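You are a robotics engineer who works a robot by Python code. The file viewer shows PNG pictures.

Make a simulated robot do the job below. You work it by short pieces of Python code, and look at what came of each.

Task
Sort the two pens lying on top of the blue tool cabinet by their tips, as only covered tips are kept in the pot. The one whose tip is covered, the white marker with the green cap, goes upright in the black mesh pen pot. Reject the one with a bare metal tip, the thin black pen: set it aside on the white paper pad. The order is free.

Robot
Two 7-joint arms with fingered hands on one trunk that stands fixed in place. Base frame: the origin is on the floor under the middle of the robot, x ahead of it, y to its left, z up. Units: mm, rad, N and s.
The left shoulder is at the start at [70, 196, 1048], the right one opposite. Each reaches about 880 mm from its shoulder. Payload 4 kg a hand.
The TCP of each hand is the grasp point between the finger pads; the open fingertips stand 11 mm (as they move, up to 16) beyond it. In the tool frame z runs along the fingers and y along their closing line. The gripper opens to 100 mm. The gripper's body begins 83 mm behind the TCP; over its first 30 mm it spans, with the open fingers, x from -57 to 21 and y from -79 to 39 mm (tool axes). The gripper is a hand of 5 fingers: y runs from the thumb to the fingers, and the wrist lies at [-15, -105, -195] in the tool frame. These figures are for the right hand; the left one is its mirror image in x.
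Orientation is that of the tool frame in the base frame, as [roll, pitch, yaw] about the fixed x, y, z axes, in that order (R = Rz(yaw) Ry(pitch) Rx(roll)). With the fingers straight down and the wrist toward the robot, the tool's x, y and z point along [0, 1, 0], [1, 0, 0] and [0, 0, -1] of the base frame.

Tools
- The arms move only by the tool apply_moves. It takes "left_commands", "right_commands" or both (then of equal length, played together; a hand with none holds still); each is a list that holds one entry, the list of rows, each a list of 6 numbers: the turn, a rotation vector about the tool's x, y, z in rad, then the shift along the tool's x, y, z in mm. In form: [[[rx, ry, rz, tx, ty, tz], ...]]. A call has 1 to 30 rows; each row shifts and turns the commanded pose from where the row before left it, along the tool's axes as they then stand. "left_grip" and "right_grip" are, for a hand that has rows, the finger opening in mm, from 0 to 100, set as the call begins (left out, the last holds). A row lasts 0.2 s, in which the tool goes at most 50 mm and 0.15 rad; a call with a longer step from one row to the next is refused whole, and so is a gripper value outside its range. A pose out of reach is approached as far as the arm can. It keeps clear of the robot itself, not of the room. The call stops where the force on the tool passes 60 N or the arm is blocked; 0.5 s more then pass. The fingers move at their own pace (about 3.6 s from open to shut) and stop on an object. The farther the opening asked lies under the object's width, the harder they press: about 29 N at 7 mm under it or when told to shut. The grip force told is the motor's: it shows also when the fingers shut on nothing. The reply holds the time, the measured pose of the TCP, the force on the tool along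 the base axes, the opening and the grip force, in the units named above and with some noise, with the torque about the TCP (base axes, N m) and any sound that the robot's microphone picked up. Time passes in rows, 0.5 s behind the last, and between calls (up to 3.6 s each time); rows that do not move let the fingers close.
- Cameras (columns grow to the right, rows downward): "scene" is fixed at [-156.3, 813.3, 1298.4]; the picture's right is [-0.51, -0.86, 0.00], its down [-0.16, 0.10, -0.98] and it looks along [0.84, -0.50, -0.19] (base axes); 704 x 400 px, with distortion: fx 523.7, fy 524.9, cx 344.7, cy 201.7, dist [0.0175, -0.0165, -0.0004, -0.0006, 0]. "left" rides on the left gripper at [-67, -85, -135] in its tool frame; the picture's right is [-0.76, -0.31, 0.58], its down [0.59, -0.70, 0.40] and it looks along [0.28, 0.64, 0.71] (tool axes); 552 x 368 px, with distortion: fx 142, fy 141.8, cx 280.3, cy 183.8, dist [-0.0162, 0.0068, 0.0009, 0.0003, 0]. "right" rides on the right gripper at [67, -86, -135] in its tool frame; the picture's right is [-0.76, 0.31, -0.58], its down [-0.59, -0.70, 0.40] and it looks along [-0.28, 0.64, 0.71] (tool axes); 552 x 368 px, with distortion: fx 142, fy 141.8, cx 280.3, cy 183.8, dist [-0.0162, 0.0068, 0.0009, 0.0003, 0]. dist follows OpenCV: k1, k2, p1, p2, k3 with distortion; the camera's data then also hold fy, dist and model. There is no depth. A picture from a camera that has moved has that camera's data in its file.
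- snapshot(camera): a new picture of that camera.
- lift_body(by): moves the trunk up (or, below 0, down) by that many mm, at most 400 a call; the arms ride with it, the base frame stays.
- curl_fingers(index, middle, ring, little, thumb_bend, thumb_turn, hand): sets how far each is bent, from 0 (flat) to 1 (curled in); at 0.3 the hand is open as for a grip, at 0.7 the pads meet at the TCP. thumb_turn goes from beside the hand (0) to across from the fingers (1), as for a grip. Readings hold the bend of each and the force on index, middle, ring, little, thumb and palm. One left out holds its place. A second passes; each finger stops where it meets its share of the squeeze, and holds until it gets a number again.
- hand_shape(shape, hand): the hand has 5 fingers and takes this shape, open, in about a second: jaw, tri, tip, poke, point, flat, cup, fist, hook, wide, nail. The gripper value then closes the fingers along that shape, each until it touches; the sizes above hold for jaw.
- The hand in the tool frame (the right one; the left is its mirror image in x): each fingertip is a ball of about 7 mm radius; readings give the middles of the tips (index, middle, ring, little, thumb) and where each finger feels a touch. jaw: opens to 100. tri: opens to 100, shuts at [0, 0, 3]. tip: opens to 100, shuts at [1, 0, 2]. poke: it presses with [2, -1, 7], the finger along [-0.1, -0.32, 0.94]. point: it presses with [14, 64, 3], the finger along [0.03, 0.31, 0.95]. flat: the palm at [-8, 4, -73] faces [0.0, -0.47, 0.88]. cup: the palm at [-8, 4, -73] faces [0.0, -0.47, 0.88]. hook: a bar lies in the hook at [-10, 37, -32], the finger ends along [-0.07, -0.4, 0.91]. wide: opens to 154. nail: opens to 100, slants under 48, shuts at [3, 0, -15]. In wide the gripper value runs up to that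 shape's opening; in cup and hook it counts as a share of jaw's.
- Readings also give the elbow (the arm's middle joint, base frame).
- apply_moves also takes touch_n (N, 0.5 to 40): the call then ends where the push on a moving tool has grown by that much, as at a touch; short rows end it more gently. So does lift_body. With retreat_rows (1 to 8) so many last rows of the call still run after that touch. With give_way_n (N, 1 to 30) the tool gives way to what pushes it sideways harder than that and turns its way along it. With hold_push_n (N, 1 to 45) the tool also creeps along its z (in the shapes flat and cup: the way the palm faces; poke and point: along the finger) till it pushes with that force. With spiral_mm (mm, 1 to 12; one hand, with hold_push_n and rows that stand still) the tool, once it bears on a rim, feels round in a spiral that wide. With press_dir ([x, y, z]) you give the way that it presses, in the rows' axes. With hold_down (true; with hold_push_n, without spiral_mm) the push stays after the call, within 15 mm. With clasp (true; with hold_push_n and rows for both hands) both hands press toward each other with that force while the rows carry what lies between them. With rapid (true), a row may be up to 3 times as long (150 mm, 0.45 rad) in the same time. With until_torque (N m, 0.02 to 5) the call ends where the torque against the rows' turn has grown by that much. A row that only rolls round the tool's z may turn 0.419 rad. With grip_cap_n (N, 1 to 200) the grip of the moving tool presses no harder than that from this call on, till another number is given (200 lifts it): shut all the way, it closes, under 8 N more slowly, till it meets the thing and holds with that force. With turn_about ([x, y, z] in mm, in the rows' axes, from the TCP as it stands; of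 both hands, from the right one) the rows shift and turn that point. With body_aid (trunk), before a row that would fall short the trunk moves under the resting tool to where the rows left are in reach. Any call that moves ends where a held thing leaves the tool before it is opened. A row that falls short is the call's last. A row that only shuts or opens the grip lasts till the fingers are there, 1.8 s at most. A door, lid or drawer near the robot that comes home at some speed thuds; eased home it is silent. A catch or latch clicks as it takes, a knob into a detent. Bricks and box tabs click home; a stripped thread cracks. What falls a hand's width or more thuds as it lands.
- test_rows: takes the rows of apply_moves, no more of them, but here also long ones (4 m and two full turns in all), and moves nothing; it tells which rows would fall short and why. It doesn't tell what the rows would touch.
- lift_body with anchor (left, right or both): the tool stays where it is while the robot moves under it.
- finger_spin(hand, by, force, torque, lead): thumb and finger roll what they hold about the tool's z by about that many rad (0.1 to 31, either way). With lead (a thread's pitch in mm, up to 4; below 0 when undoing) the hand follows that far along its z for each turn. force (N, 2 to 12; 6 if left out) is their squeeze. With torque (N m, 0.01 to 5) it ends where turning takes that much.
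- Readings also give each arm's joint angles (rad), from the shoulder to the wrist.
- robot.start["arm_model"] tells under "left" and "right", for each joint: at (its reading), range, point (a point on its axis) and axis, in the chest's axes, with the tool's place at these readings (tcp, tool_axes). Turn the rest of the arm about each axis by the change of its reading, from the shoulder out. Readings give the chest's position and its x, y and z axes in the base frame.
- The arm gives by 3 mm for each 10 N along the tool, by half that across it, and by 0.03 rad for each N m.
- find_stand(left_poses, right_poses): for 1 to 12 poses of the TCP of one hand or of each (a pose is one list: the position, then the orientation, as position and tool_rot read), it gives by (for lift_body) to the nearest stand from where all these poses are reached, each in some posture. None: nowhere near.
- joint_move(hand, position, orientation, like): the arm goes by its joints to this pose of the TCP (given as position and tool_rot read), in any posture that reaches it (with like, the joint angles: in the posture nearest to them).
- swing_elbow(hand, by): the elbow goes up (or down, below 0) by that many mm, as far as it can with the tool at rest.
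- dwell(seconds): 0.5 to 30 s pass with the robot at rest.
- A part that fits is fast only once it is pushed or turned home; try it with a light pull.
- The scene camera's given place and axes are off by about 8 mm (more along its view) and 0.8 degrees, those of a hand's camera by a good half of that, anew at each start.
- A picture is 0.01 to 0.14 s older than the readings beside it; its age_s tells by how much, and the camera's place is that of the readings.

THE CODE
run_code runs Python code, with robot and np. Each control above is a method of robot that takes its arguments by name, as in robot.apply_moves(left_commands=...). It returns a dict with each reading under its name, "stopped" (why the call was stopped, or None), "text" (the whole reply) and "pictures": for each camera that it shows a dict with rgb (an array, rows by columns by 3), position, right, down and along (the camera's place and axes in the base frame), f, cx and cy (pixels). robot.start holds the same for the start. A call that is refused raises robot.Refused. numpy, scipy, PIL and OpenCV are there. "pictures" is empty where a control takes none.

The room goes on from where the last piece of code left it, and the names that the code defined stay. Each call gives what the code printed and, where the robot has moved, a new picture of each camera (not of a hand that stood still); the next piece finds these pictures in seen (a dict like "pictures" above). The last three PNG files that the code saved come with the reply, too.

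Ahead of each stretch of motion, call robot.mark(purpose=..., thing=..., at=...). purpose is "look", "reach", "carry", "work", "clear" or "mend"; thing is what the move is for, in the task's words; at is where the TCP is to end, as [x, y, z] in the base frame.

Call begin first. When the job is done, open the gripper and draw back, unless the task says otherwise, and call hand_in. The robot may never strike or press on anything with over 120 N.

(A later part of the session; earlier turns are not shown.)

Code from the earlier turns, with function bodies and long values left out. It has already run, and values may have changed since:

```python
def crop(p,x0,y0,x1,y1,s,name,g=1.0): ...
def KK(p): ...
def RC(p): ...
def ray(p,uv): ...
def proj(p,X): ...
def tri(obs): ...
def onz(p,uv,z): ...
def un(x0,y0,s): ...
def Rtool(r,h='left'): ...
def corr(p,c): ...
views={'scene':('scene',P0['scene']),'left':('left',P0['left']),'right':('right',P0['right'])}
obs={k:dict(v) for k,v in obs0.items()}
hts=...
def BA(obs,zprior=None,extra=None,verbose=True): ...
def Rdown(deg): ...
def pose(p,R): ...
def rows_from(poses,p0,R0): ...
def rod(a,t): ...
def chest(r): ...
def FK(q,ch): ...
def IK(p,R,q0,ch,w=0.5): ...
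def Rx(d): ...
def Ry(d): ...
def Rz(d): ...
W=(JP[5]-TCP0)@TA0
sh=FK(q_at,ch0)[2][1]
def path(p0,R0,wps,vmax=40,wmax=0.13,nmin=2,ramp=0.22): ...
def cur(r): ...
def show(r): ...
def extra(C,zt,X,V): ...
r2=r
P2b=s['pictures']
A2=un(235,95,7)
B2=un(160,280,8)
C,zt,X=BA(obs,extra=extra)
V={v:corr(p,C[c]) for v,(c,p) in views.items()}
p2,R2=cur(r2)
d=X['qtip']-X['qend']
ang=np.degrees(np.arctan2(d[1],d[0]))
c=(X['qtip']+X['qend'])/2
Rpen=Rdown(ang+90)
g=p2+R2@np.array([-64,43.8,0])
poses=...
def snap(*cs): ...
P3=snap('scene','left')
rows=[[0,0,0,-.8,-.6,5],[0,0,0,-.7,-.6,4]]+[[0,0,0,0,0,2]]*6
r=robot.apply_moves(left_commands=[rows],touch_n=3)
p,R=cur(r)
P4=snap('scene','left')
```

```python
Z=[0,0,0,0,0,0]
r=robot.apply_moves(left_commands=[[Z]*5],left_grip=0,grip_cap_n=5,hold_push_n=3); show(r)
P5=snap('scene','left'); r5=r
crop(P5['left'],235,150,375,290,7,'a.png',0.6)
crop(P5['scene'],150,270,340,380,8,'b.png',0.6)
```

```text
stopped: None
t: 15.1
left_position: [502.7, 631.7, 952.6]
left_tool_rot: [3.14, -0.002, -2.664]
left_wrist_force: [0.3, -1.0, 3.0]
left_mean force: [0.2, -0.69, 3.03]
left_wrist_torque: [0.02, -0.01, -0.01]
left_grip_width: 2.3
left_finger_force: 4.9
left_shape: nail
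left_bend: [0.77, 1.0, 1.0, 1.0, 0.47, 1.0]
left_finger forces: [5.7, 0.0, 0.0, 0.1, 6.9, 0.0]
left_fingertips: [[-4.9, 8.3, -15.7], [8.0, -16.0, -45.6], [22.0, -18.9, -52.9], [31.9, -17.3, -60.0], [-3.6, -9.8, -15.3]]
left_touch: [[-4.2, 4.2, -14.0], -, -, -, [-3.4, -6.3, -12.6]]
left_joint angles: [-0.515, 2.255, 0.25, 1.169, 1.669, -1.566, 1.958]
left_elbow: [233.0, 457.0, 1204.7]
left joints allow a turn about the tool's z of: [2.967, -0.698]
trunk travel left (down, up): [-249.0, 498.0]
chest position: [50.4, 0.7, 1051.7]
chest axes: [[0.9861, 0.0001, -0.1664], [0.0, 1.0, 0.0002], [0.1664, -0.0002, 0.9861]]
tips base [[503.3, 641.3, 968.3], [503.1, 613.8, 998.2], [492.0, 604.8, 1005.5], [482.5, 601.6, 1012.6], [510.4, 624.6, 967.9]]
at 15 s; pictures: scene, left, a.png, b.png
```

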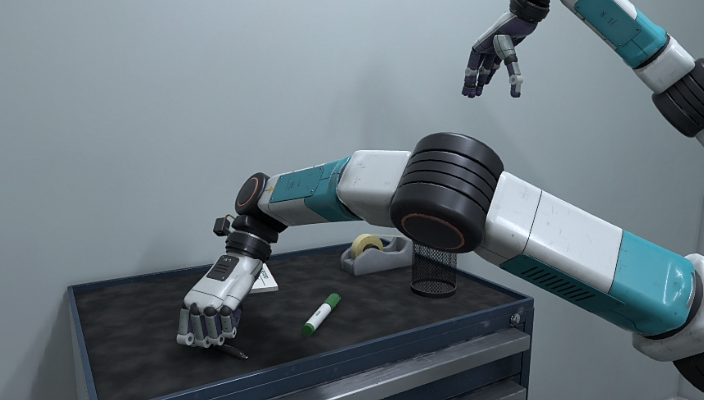

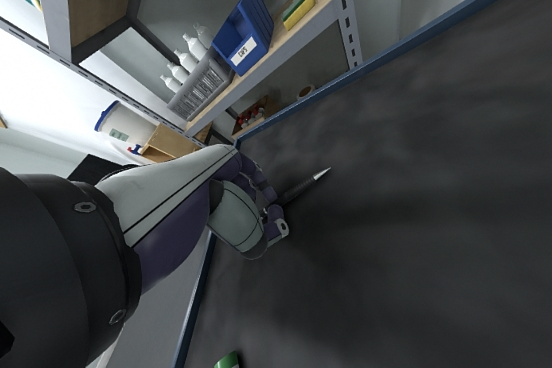

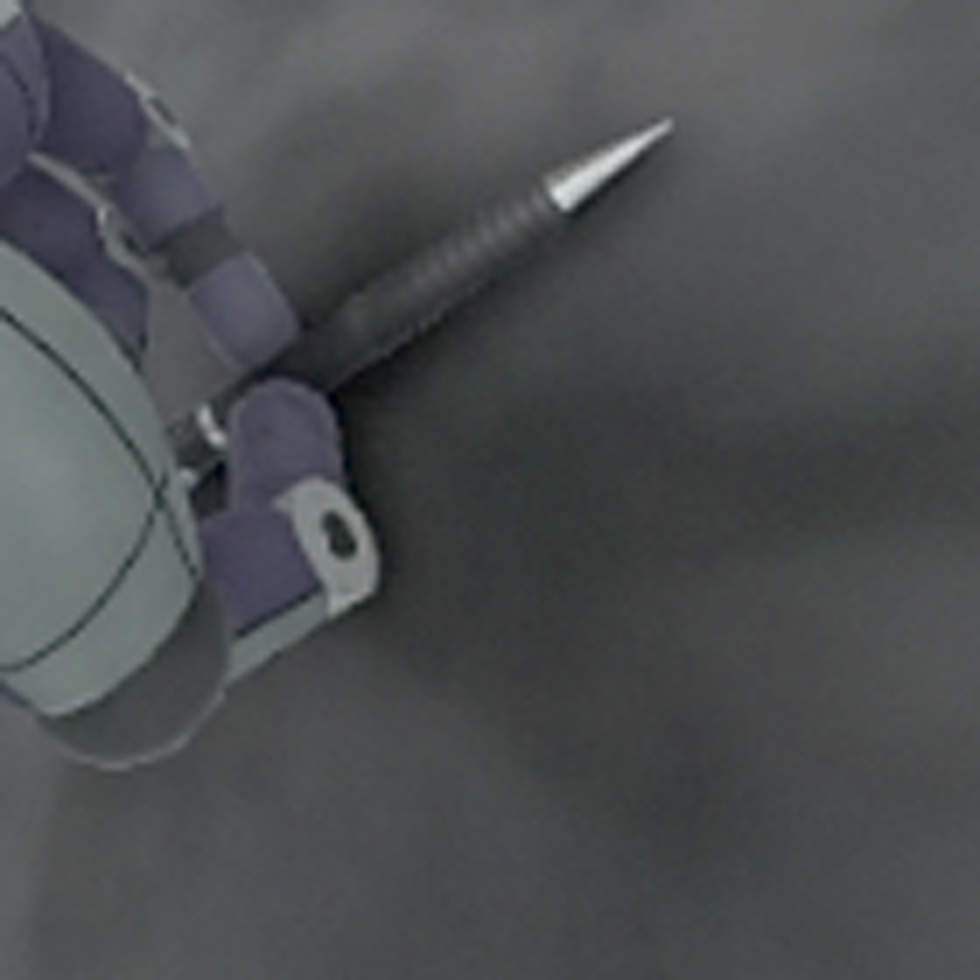

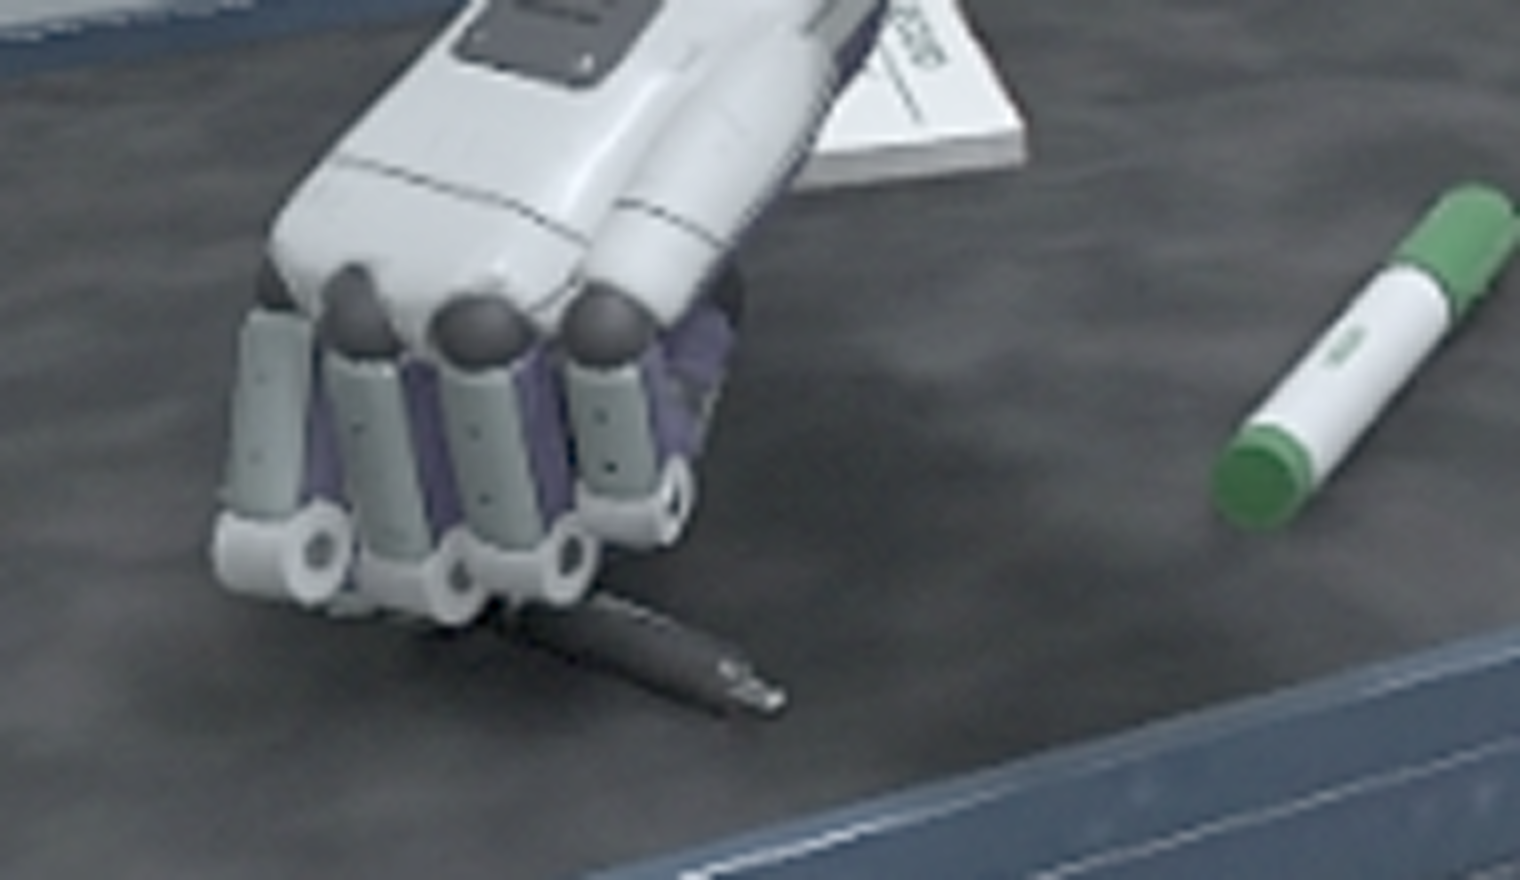

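```python
robot.mark(purpose='carry',thing='thin black pen',at=[750,502,962])
r=robot.apply_moves(left_commands=[[[0,0,0,0,0,-8]]*4]); show(r)
P6=snap('scene','left'); r6=r
crop(P6['left'],235,150,375,290,7,'a.png',0.6)
crop(P6['scene'],150,270,340,380,8,'b.png',0.6)
```

```text
stopped: None
t: 16.3
left_position: [502.2, 632.2, 984.2]
left_tool_rot: [3.14, -0.004, -2.664]
left_wrist_force: [0.3, 0.1, -0.1]
left_wrist_torque: [0.02, 0.02, -0.02]
left_grip_width: 1.9
left_finger_force: 4.8
left_shape: nail
left_bend: [0.77, 1.0, 1.0, 1.0, 0.47, 1.0]
left_finger forces: [4.0, 0.1, 0.0, 0.0, 4.2, 0.0]
left_fingertips: [[-5.6, 9.1, -14.1], [8.0, -16.0, -45.6], [22.0, -18.9, -52.9], [31.9, -17.3, -60.0], [-3.6, -9.8, -15.3]]
left_touch: [[-4.3, 3.3, -12.8], -, -, -, [-2.4, -4.3, -13.0]]
left_joint angles: [-0.482, 2.278, 0.257, 1.129, 1.679, -1.613, 1.908]
left_elbow: [229.1, 454.1, 1213.4]
left joints allow a turn about the tool's z of: [2.967, -0.698]
trunk travel left (down, up): [-249.0, 498.0]
chest position: [50.7, 1.1, 1051.7]
chest axes: [[0.986, 0.0, -0.1667], [0.0, 1.0, -0.0003], [0.1667, 0.0003, 0.986]]
tips base [[503.1, 642.9, 998.3], [502.6, 614.3, 1029.8], [491.6, 605.3, 1037.2], [482.1, 602.2, 1044.3], [510.0, 625.2, 999.5]]
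at 16 s; pictures: scene, left, a.png, b.png
```

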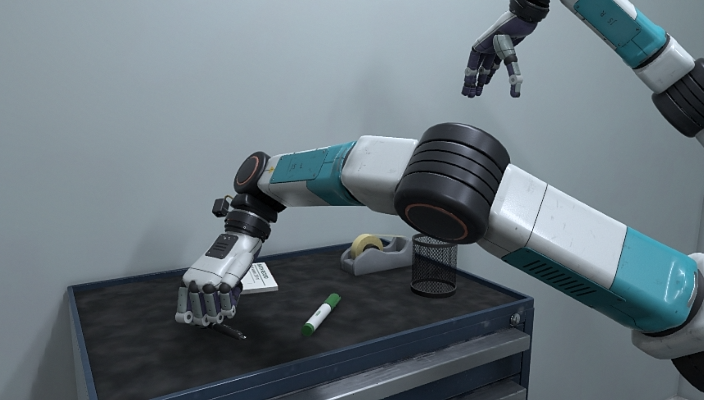

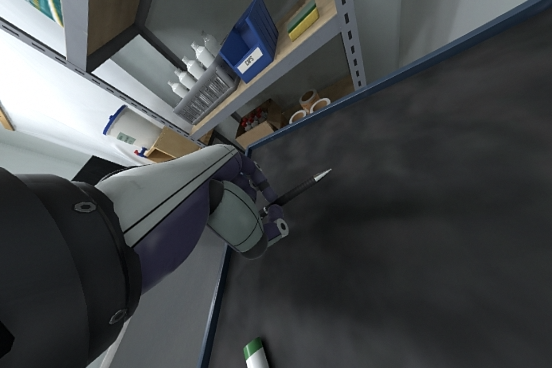

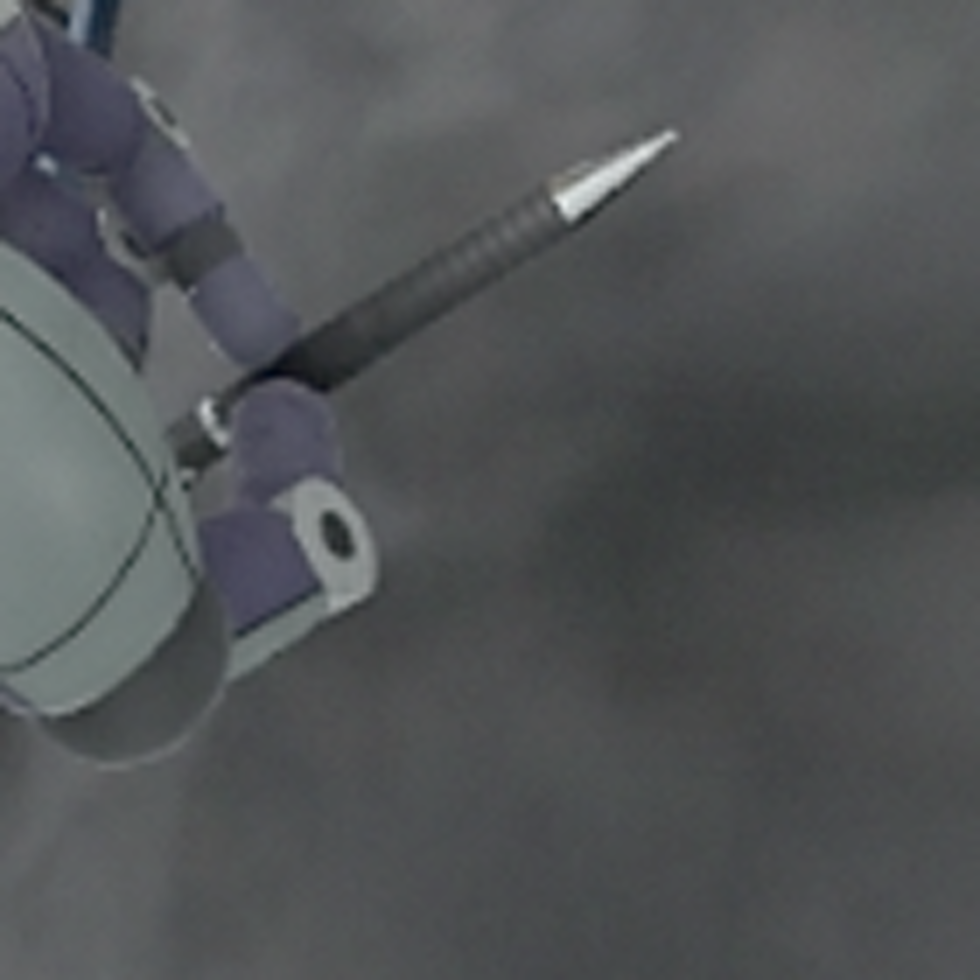

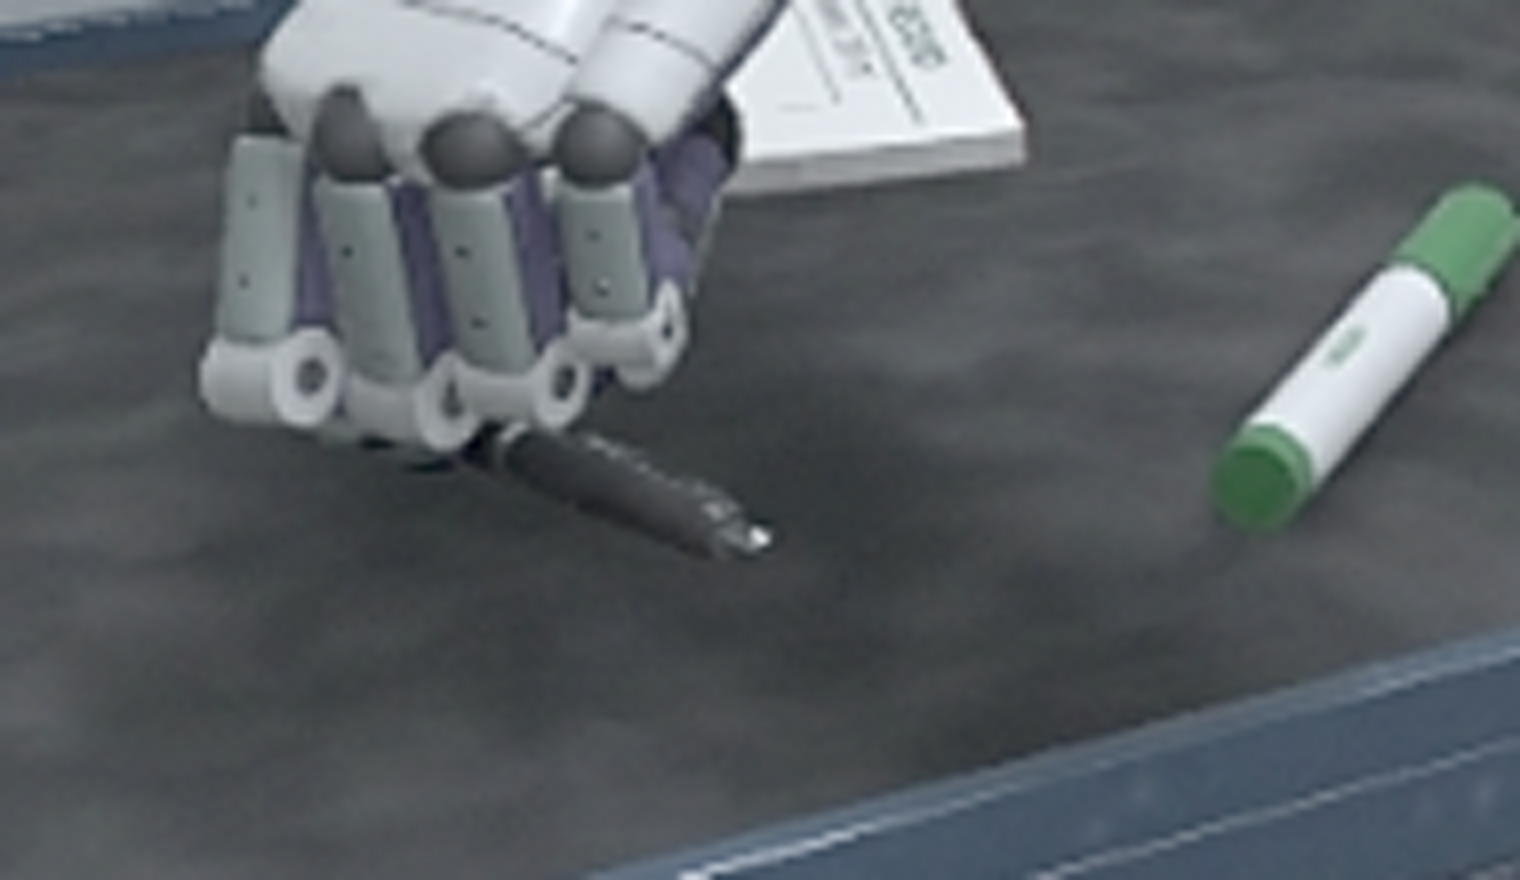

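```python
A3=un(235,150,7);B3=un(150,270,8)
views['left3']=('left',P3['left']);views['left4']=('left',P4['left'])
obs['qtip'].update(left3=A3(700,149),left4=A3(653,105));obs['qcone'].update(left3=A3(594,216),left4=A3(541,181));obs['qring'].update(left4=A3(213,426))
C,zt,X=BA(obs,extra=extra,zprior=(960.4,.5))
p6,R6=cur(r6)
o,d=ray(corr(P6['left'],C['left']),A3(678,132)); o=(o-p6)@R6; d=d@R6
gc=np.array([-3.5,-.5,-12.9])
t=np.linspace(100,200,1001);pts=o+t[:,None]*d
for z in (-16,-13,-10): print(z,pts[np.argmin(abs(pts[:,2]-z))])
e=onz(corr(P6['scene'],C['scene']),B3(762,540),p6[2]+13); print('end',(e-p6)@R6)
pc=np.mean([X['pad'+k] for k in 'ABCD'],axis=0); d=X['padA']+X['padB']-X['padC']-X['padD']; print(pc,np.degrees(np.arctan2(d[1],d[0])),np.linalg.norm(d)/2,np.linalg.norm(X['padA']-X['padB']))
for yaw,t in ((50,0),(50,-5),(54,-5),(54,-8),(58,-8)):
    Rp=Rdown(yaw)@Rx(t); tgt=pc+[0,0,5.5]-Rp@np.array([-5,-.6,-12.9])
    rows,poses=path(p6,R6,[([625,570,1003],Rdown(82)@Rx(t/2)),(tgt+[0,0,18],Rp)],vmax=32,wmax=.13)
    print(yaw,t,tgt,len(rows),np.linalg.norm(tgt+[0,0,18]+Rp@W-sh),robot.test_rows(left_commands=[rows])['text'].split('\n')[0])
```

```text
cost 31.282936237967803 zt 960.5333505223272 0.48283156928097454
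{'scene': array([ 4.991,  5.154, -8.774,  0.001, -0.008, -0.007]), 'left': array([ 3.019,  2.499, -0.317, -0.003,  0.003,  0.   ]), 'right': array([-2.755, -2.197,  3.374, -0.003, -0.002,  0.007])}
padA [832.8 534.6 968.9] [2.9 1.7 1. ]
padB [811.2 430.5 968.4] [2.8 1.7 1. ]
padC [663.1 462.7 969. ] [2.1 1.3 1. ]
padD [687.3 565.7 968.5] [2.2 1.3 0.9]
mcap [563.8 401.5 970.3] [1.7 1.2 0.9]
mbnd [529.7 436.1 971.2] [2.5 2.  1.6]
mbutt [470.7 502.6 969.3] [0.9 0.7 0.7]
ptip [531.5 599.5 965.8] [1.  0.9 0.7]
pring [456.7 561.5 967.2] [2.2 1.7 1.3]
pend [404.7 534.3 966.6] [1.7 1.1 1. ]
potrim [ 522.4  219.8 1055.9] [3.  2.6 3. ]
cabFR [840.6 112.9 971.5] [3.6 2.5 1.4]
cabNR [392.2 114.3 971.5] [1.8 1.7 1.4]
tape [662.6 301.4 960.7] [2.9 1.9 1. ]
cabFL [839.6 787.8 971.6] [7.5 2.  1.5]
pcone [515.2 590.9 966.3] [1.  0.9 0.8]
qtip [568.6 666.6 965.8] [1.  0.9 0.7]
qcone [552.6 658.4 966.7] [1.  0.9 0.7]
qring [494.  628.  966.9] [1.  0.8 0.8]
qend [442.1 599.7 966.5] [2.6 1.3 1.1]
-16 [-74.45   -9.599 -16.002]
-13 [-74.638  -7.503 -12.96 ]
-10 [-74.822  -5.463  -9.999]
end [ 69.641   5.889 -12.712]
[748.602 498.382 968.717] -12.161156986579165 150.2187180904917 106.37264862928043
50 0 [745.157 502.056 961.317] 12 652.7192449054128 every row is in reach
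50 -5 [745.879 502.915 961.419] 12 637.5756856023912 every row is in reach
54 -5 [745.569 502.714 961.419] 12 640.7236603614704 every row is in reach
54 -8 [745.961 503.254 961.526] 12 632.3614902041828 every row is in reach
58 -8 [745.628 503.058 961.526] 12 636.5657729637844 every row is in reach
at 16 s; pictures: scene
```

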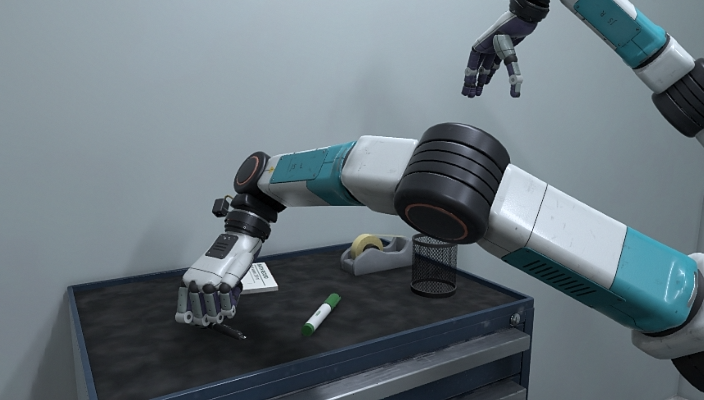

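```python
Rp=Rdown(54)@Rx(-4); penc=np.array([-3.5,-.8,-12.9]); tgt=pc+[0,0,5.5]-Rp@penc
robot.mark(purpose='carry',thing='thin black pen',at=[float(v) for v in tgt])
rows,poses=path(p6,R6,[([625,570,1003],Rdown(82)@Rx(-2)),(tgt+[0,0,18],Rp)],vmax=30,wmax=.12)
r=robot.apply_moves(left_commands=[rows]); show(r); print(tgt)
P7=snap('scene','left','right'); r7=r
crop(P7['left'],200,110,400,300,6,'a.png',0.8)
crop(P7['scene'],190,220,310,310,10,'b.png',0.8)
crop(P7['right'],60,60,200,160,8,'c.png',0.8)
```

```text
stopped: None
t: 19.4
left_position: [747.6, 500.3, 979.1]
left_tool_rot: [3.07, 0.005, 2.517]
left_wrist_force: [-0.7, 1.5, 0.2]
left_wrist_torque: [0.0, -0.01, 0.01]
left_grip_width: 1.9
left_finger_force: 4.9
left_shape: nail
left_bend: [0.77, 1.0, 1.0, 1.0, 0.47, 1.0]
left_finger forces: [3.9, 0.0, 0.0, 0.1, 4.1, 0.1]
left_fingertips: [[-5.6, 9.1, -14.1], [8.0, -16.0, -45.6], [22.0, -18.9, -52.9], [31.9, -17.3, -60.0], [-3.6, -9.8, -15.3]]
left_touch: [[-3.9, 4.1, -13.0], -, -, -, [-2.8, -4.7, -13.0]]
left_joint angles: [-0.972, 2.564, 0.778, 0.654, 1.621, -1.115, 1.019]
left_elbow: [349.2, 367.7, 1152.8]
left joints allow a turn about the tool's z of: [1.047, 0.0]
trunk travel left (down, up): [-249.0, 498.0]
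chest position: [50.2, -0.2, 1052.2]
chest axes: [[0.9861, 0.0, -0.1664], [0.0, 1.0, -0.0002], [0.1664, 0.0002, 0.9861]]
tips base [[756.8, 503.6, 993.8], [729.7, 489.5, 1023.4], [716.3, 495.0, 1030.4], [708.9, 501.6, 1037.5], [744.1, 489.4, 993.7]]
[746.768 501.813 961.404]
at 19 s; pictures: scene, left, a.png, b.png, c.png
```

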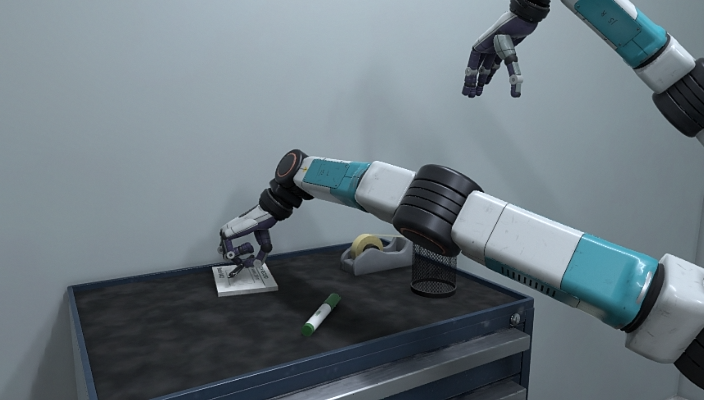

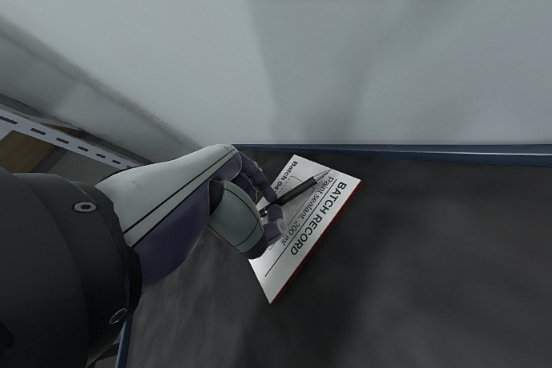

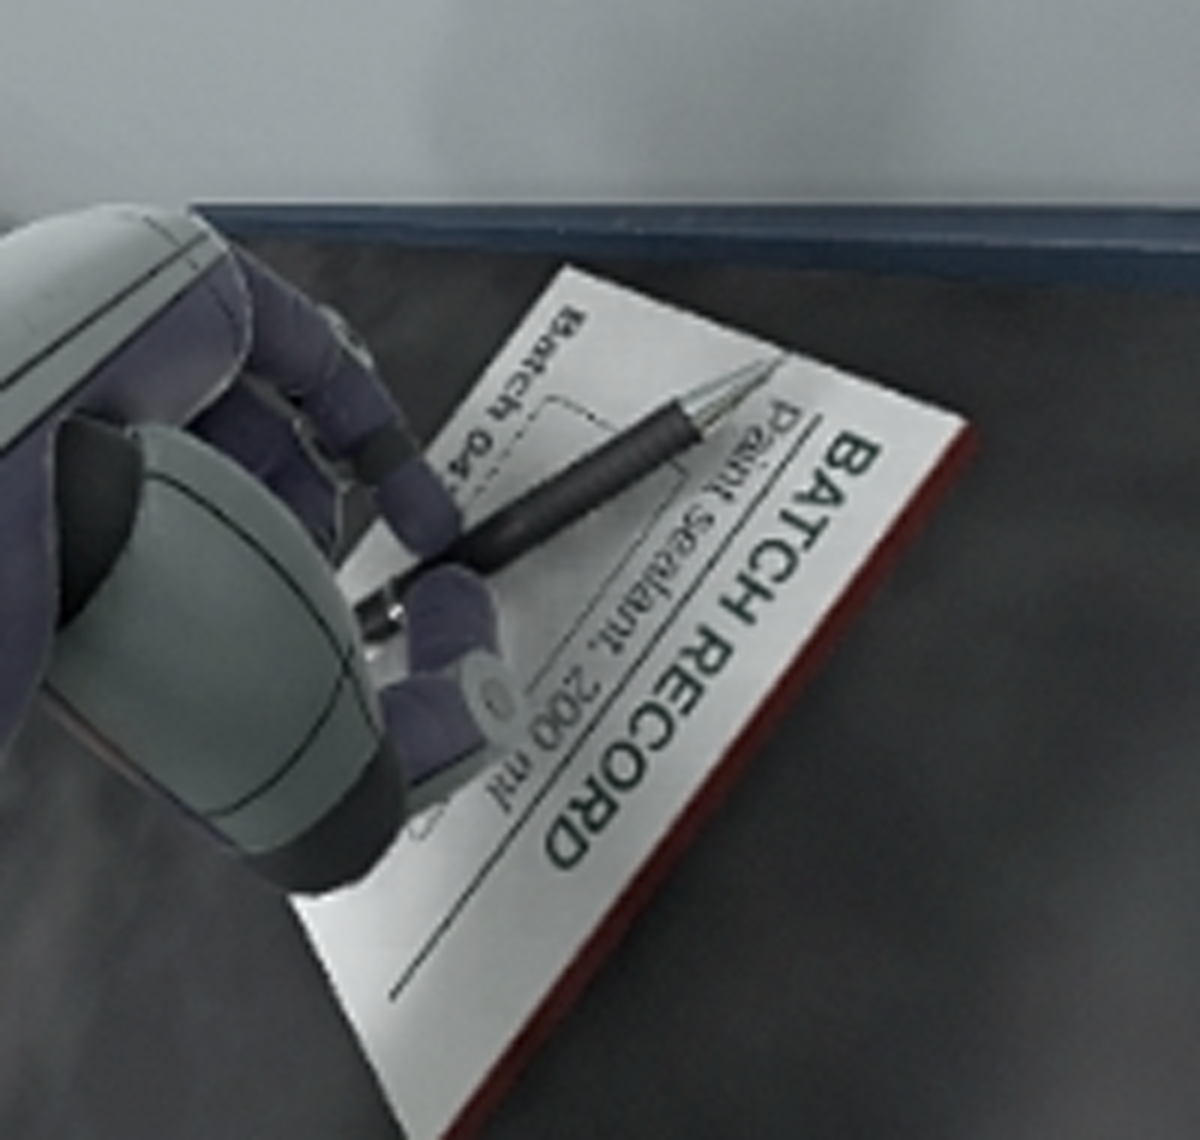

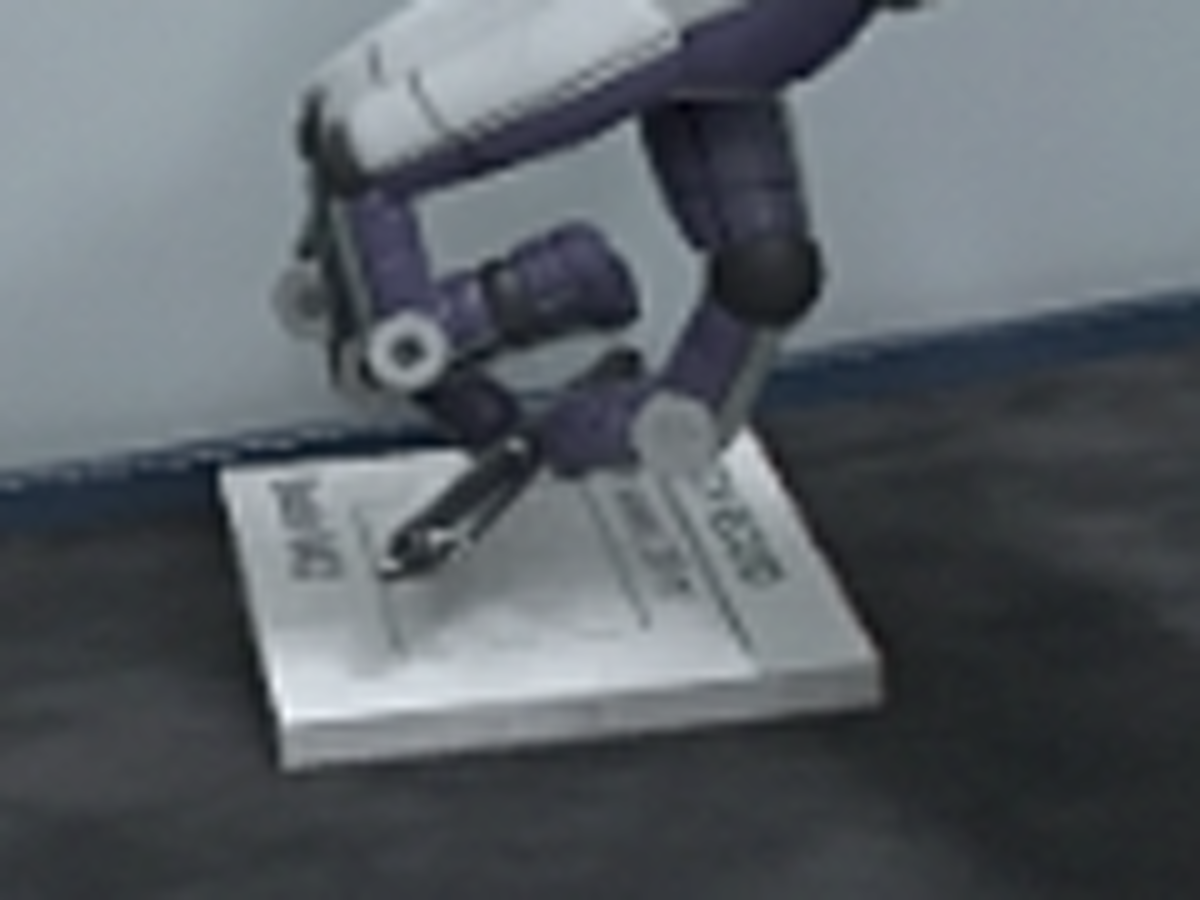

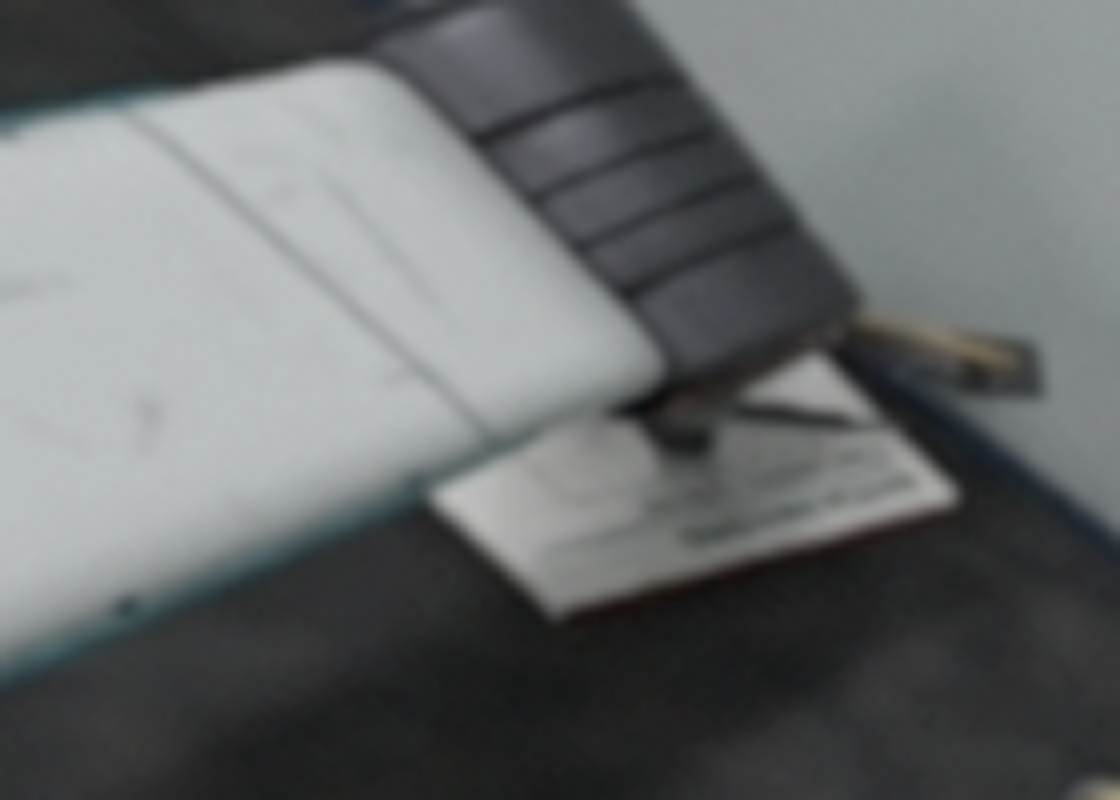

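```python
A7=un(200,110,6); views['left7']=('left',P7['left'])
obs['padA']['left7']=A7(568,263);obs['padB']['left7']=A7(969,420);obs['padC']['left7']=(270.3,303.2)
C,zt,X=BA(obs,extra=extra,zprior=(960.4,.5),verbose=False)
for k in ['padA','padB','padC','padD','mcap','mbutt','potrim']: print(k,X[k].round(1))
pc=np.mean([X['pad'+k] for k in 'ABCD'],axis=0)
p7,R7=cur(r7); print('pad',pc,'pen',p7+R7@penc,p7+R7@[-74.6,-7.5,-13],p7+R7@[68,5.9,-12.7])
dv=pc+[0,0,5.5]-(p7+R7@penc); print(dv)
def brows(R,steps): return [[0,0,0]+[float(v) for v in R.T@np.array(s,float)] for s in steps]
rows=brows(R7,[[dv[0]/3,dv[1]/3,-5]]*2+[[0,0,-3]]+[[0,0,-1.5]]*7)
print(robot.test_rows(left_commands=[rows])['text'])
```

```text
padA [832.2 534.9 968.7]
padB [808.4 431.4 968.6]
padC [663.8 463.5 968.7]
padD [686.8 566.1 968.4]
mcap [563.6 401.9 970.3]
mbutt [470.8 502.6 969.3]
potrim [ 522.4  220.1 1055.8]
pad [747.825 498.986 968.587] pen [749.381 496.895 991.927] [803.146 449.891 991.903] [695.296 544.139 991.849]
[ -1.556   2.091 -17.84 ]
every row is in reach
left fingertips at the last pose, as now bent (base frame): [[754.0, 506.0, 971.0], [728.0, 493.0, 1001.0], [714.0, 499.0, 1007.0], [708.0, 505.0, 1014.0], [741.0, 492.0, 970.0]]
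at 19 s; pictures: scene
```

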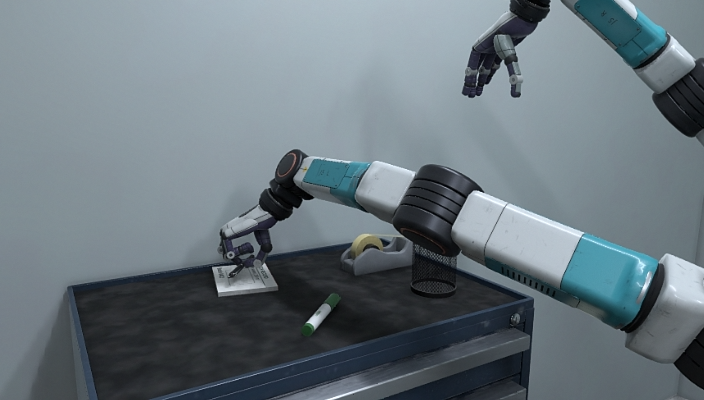

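```python
r=robot.apply_moves(left_commands=[rows[:8]],touch_n=2); show(r)
P8=snap('scene','left'); r8=r
crop(P8['left'],200,110,400,300,6,'a.png',0.8)
crop(P8['scene'],190,220,310,310,10,'b.png',0.8)
```

```text
stopped: stopped in row 8 (left hand): the force on the tool changed by as much as was asked; the commanded pose now lies on the row's line, as far along as the tool got
t: 21.5
left_position: [746.4, 503.2, 963.5]
left_tool_rot: [3.07, 0.005, 2.522]
left_wrist_force: [-1.6, -0.5, 0.8]
left_wrist_torque: [0.02, 0.01, -0.05]
left_grip_width: 1.9
left_finger_force: 5.3
left_shape: nail
left_bend: [0.77, 1.0, 1.0, 1.0, 0.47, 1.0]
left_finger forces: [4.5, 0.0, 0.0, 0.1, 5.1, 0.1]
left_fingertips: [[-3.9, 8.1, -16.0], [8.0, -16.0, -45.6], [22.0, -18.9, -52.9], [31.9, -17.3, -60.0], [-3.6, -9.8, -15.3]]
left_touch: [[-3.7, 2.9, -13.3], -, -, -, [-2.9, -5.3, -12.8]]
left_joint angles: [-0.984, 2.548, 0.77, 0.688, 1.609, -1.091, 1.051]
left_elbow: [348.2, 371.1, 1151.0]
left joints allow a turn about the tool's z of: [1.047, 0.0]
trunk travel left (down, up): [-249.0, 498.0]
chest position: [50.1, -0.2, 1052.1]
chest axes: [[0.9861, 0.0, -0.1664], [0.0, 1.0, -0.0001], [0.1664, 0.0001, 0.9861]]
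stopped in row 8 (left hand): the force on the tool changed by as much as was asked; the commanded pose now lies on the row's line, as far along as the tool got
tips base [[753.5, 506.6, 980.1], [728.5, 492.3, 1007.8], [715.1, 497.7, 1014.8], [707.7, 504.4, 1021.9], [743.0, 492.3, 978.1]]
at 21 s; pictures: scene, left, a.png, b.png
```

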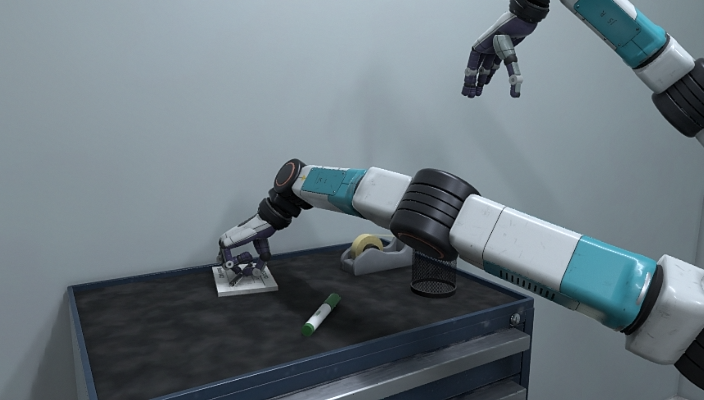

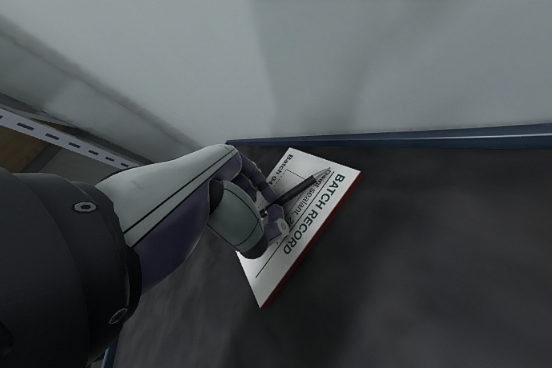

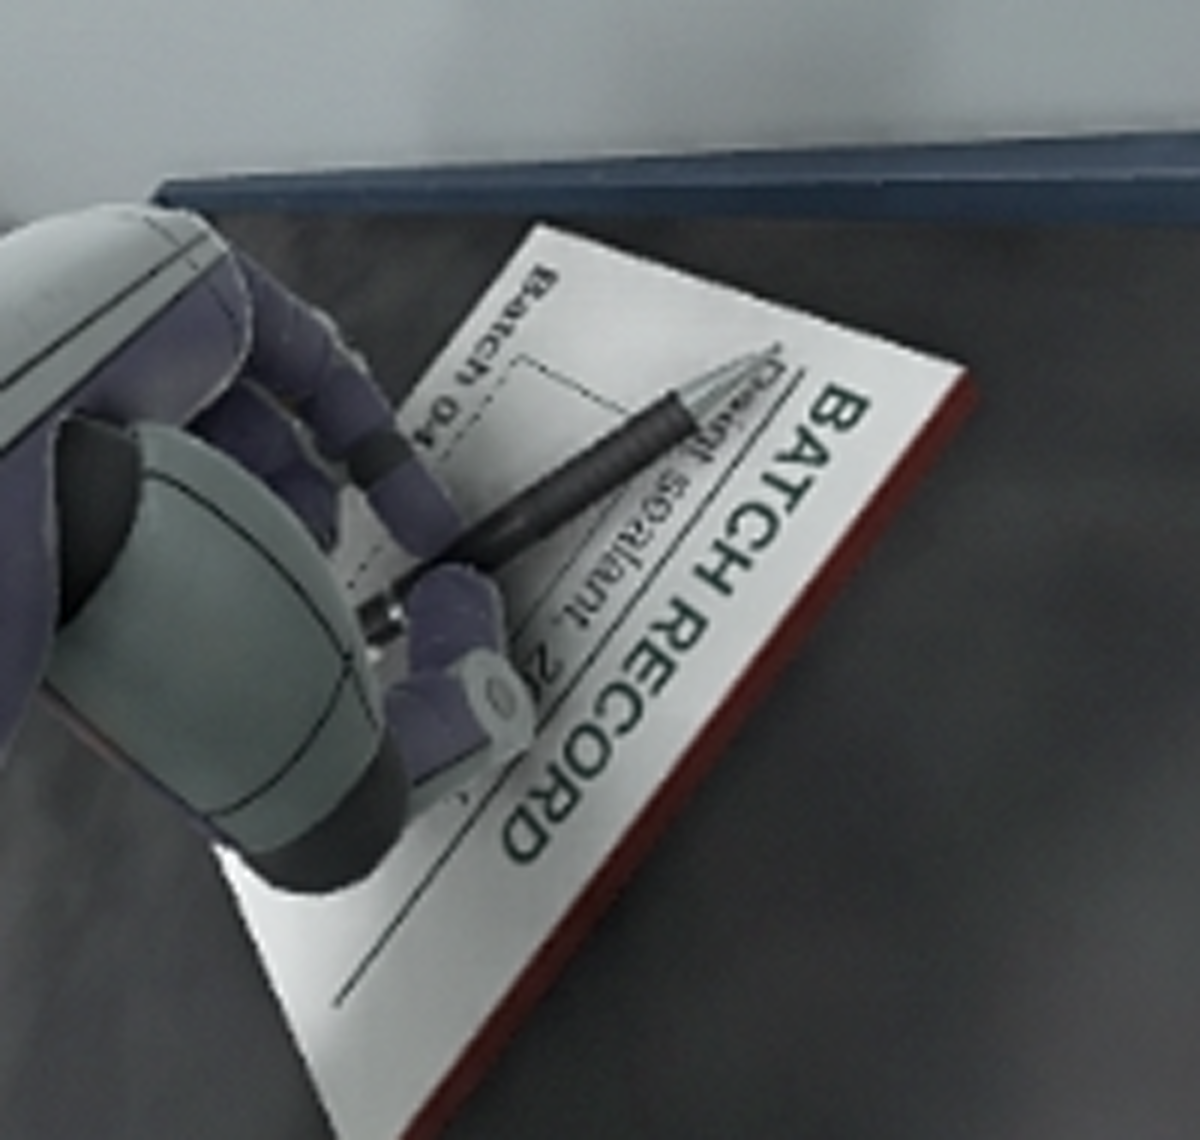

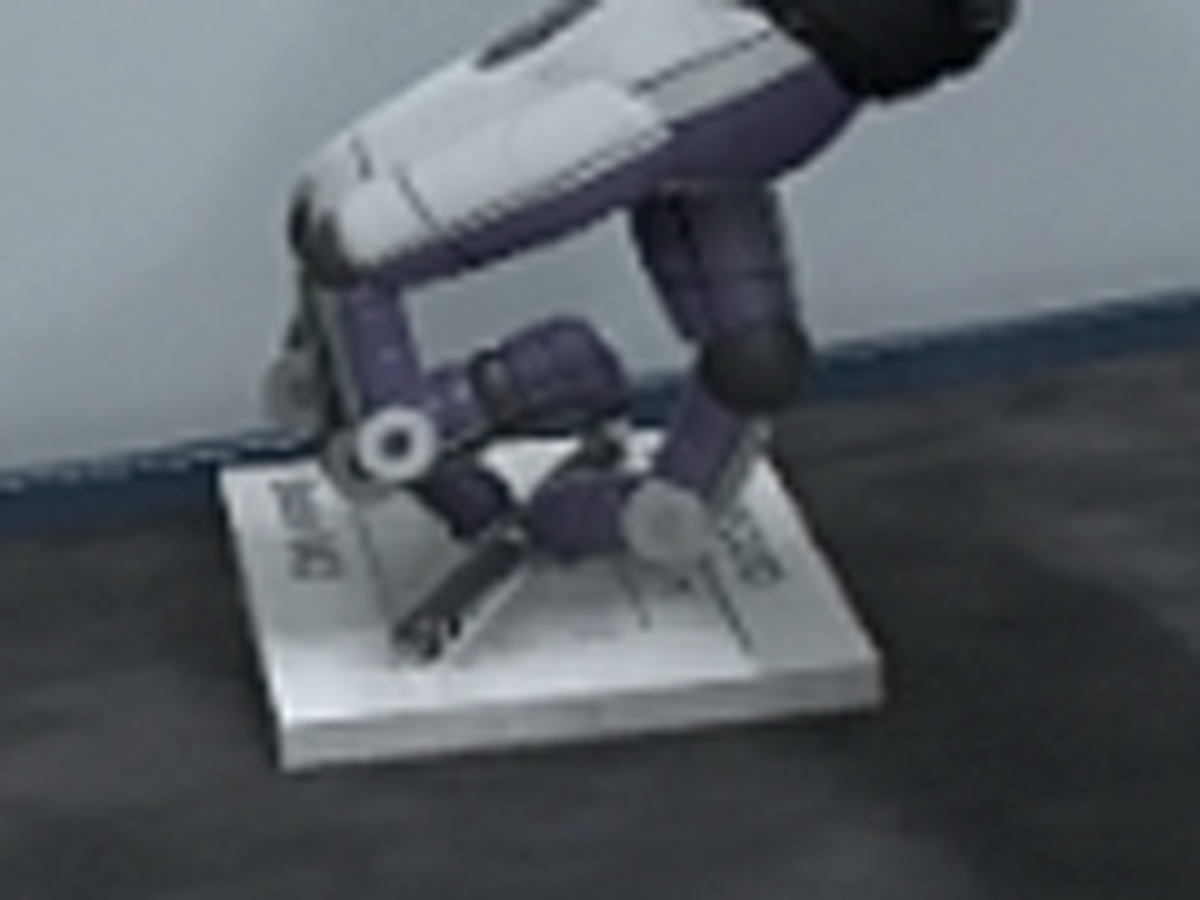

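```python
p8,R8=cur(r8)
robot.mark(purpose='clear',thing='thin black pen',at=[740,500,1008])
up=brows(R8,[[0,0,0],[0,0,.5],[0,0,1],[0,0,1.5],[0,0,4],[0,0,8],[-1,-.5,12],[-3,-1.5,12],[-3,-1.5,6]])
print(robot.test_rows(left_commands=[up])['text'])
r=robot.apply_moves(left_commands=[up],left_grip=18); show(r)
P9=snap('scene','left'); r9=r
crop(P9['left'],200,110,400,300,6,'a.png',0.8)
crop(P9['scene'],190,220,360,350,8,'b.png',0.8)
```

```text
every row is in reach
left fingertips at the last pose, as now bent (base frame): [[746.0, 503.0, 1024.0], [721.0, 489.0, 1052.0], [707.0, 495.0, 1059.0], [701.0, 502.0, 1066.0], [735.0, 489.0, 1022.0]]
stopped: None
t: 24.6
left_position: [739.6, 500.2, 1008.2]
left_tool_rot: [3.07, 0.005, 2.522]
left_wrist_force: [0.7, 0.1, -0.3]
left_wrist_torque: [-0.04, -0.05, 0.03]
left_grip_width: 20.1
left_finger_force: 0.1
left_shape: nail
left_bend: [0.73, 0.91, 0.94, 0.96, 0.48, 1.0]
left_finger forces: [0.0, 0.1, 0.1, 0.0, 0.0, 0.1]
left_fingertips: [[-3.4, 17.3, -13.5], [8.7, -12.0, -32.6], [24.4, -17.4, -41.2], [33.0, -16.1, -49.1], [-2.0, -17.3, -15.1]]
left_joint angles: [-0.916, 2.557, 0.778, 0.675, 1.621, -1.159, 1.004]
left_elbow: [342.2, 369.0, 1169.5]
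left joints allow a turn about the tool's z of: [1.047, 0.0]
trunk travel left (down, up): [-249.0, 498.0]
chest position: [50.2, -0.2, 1052.2]
chest axes: [[0.9861, 0.0, -0.1664], [0.0, 1.0, -0.0002], [0.1664, 0.0002, 0.9861]]
tips base [[751.8, 511.5, 1022.9], [724.1, 493.7, 1039.8], [707.8, 498.0, 1047.9], [701.2, 503.6, 1055.9], [730.5, 484.2, 1022.0]]
at 25 s; pictures: scene, left, a.png, b.png
```

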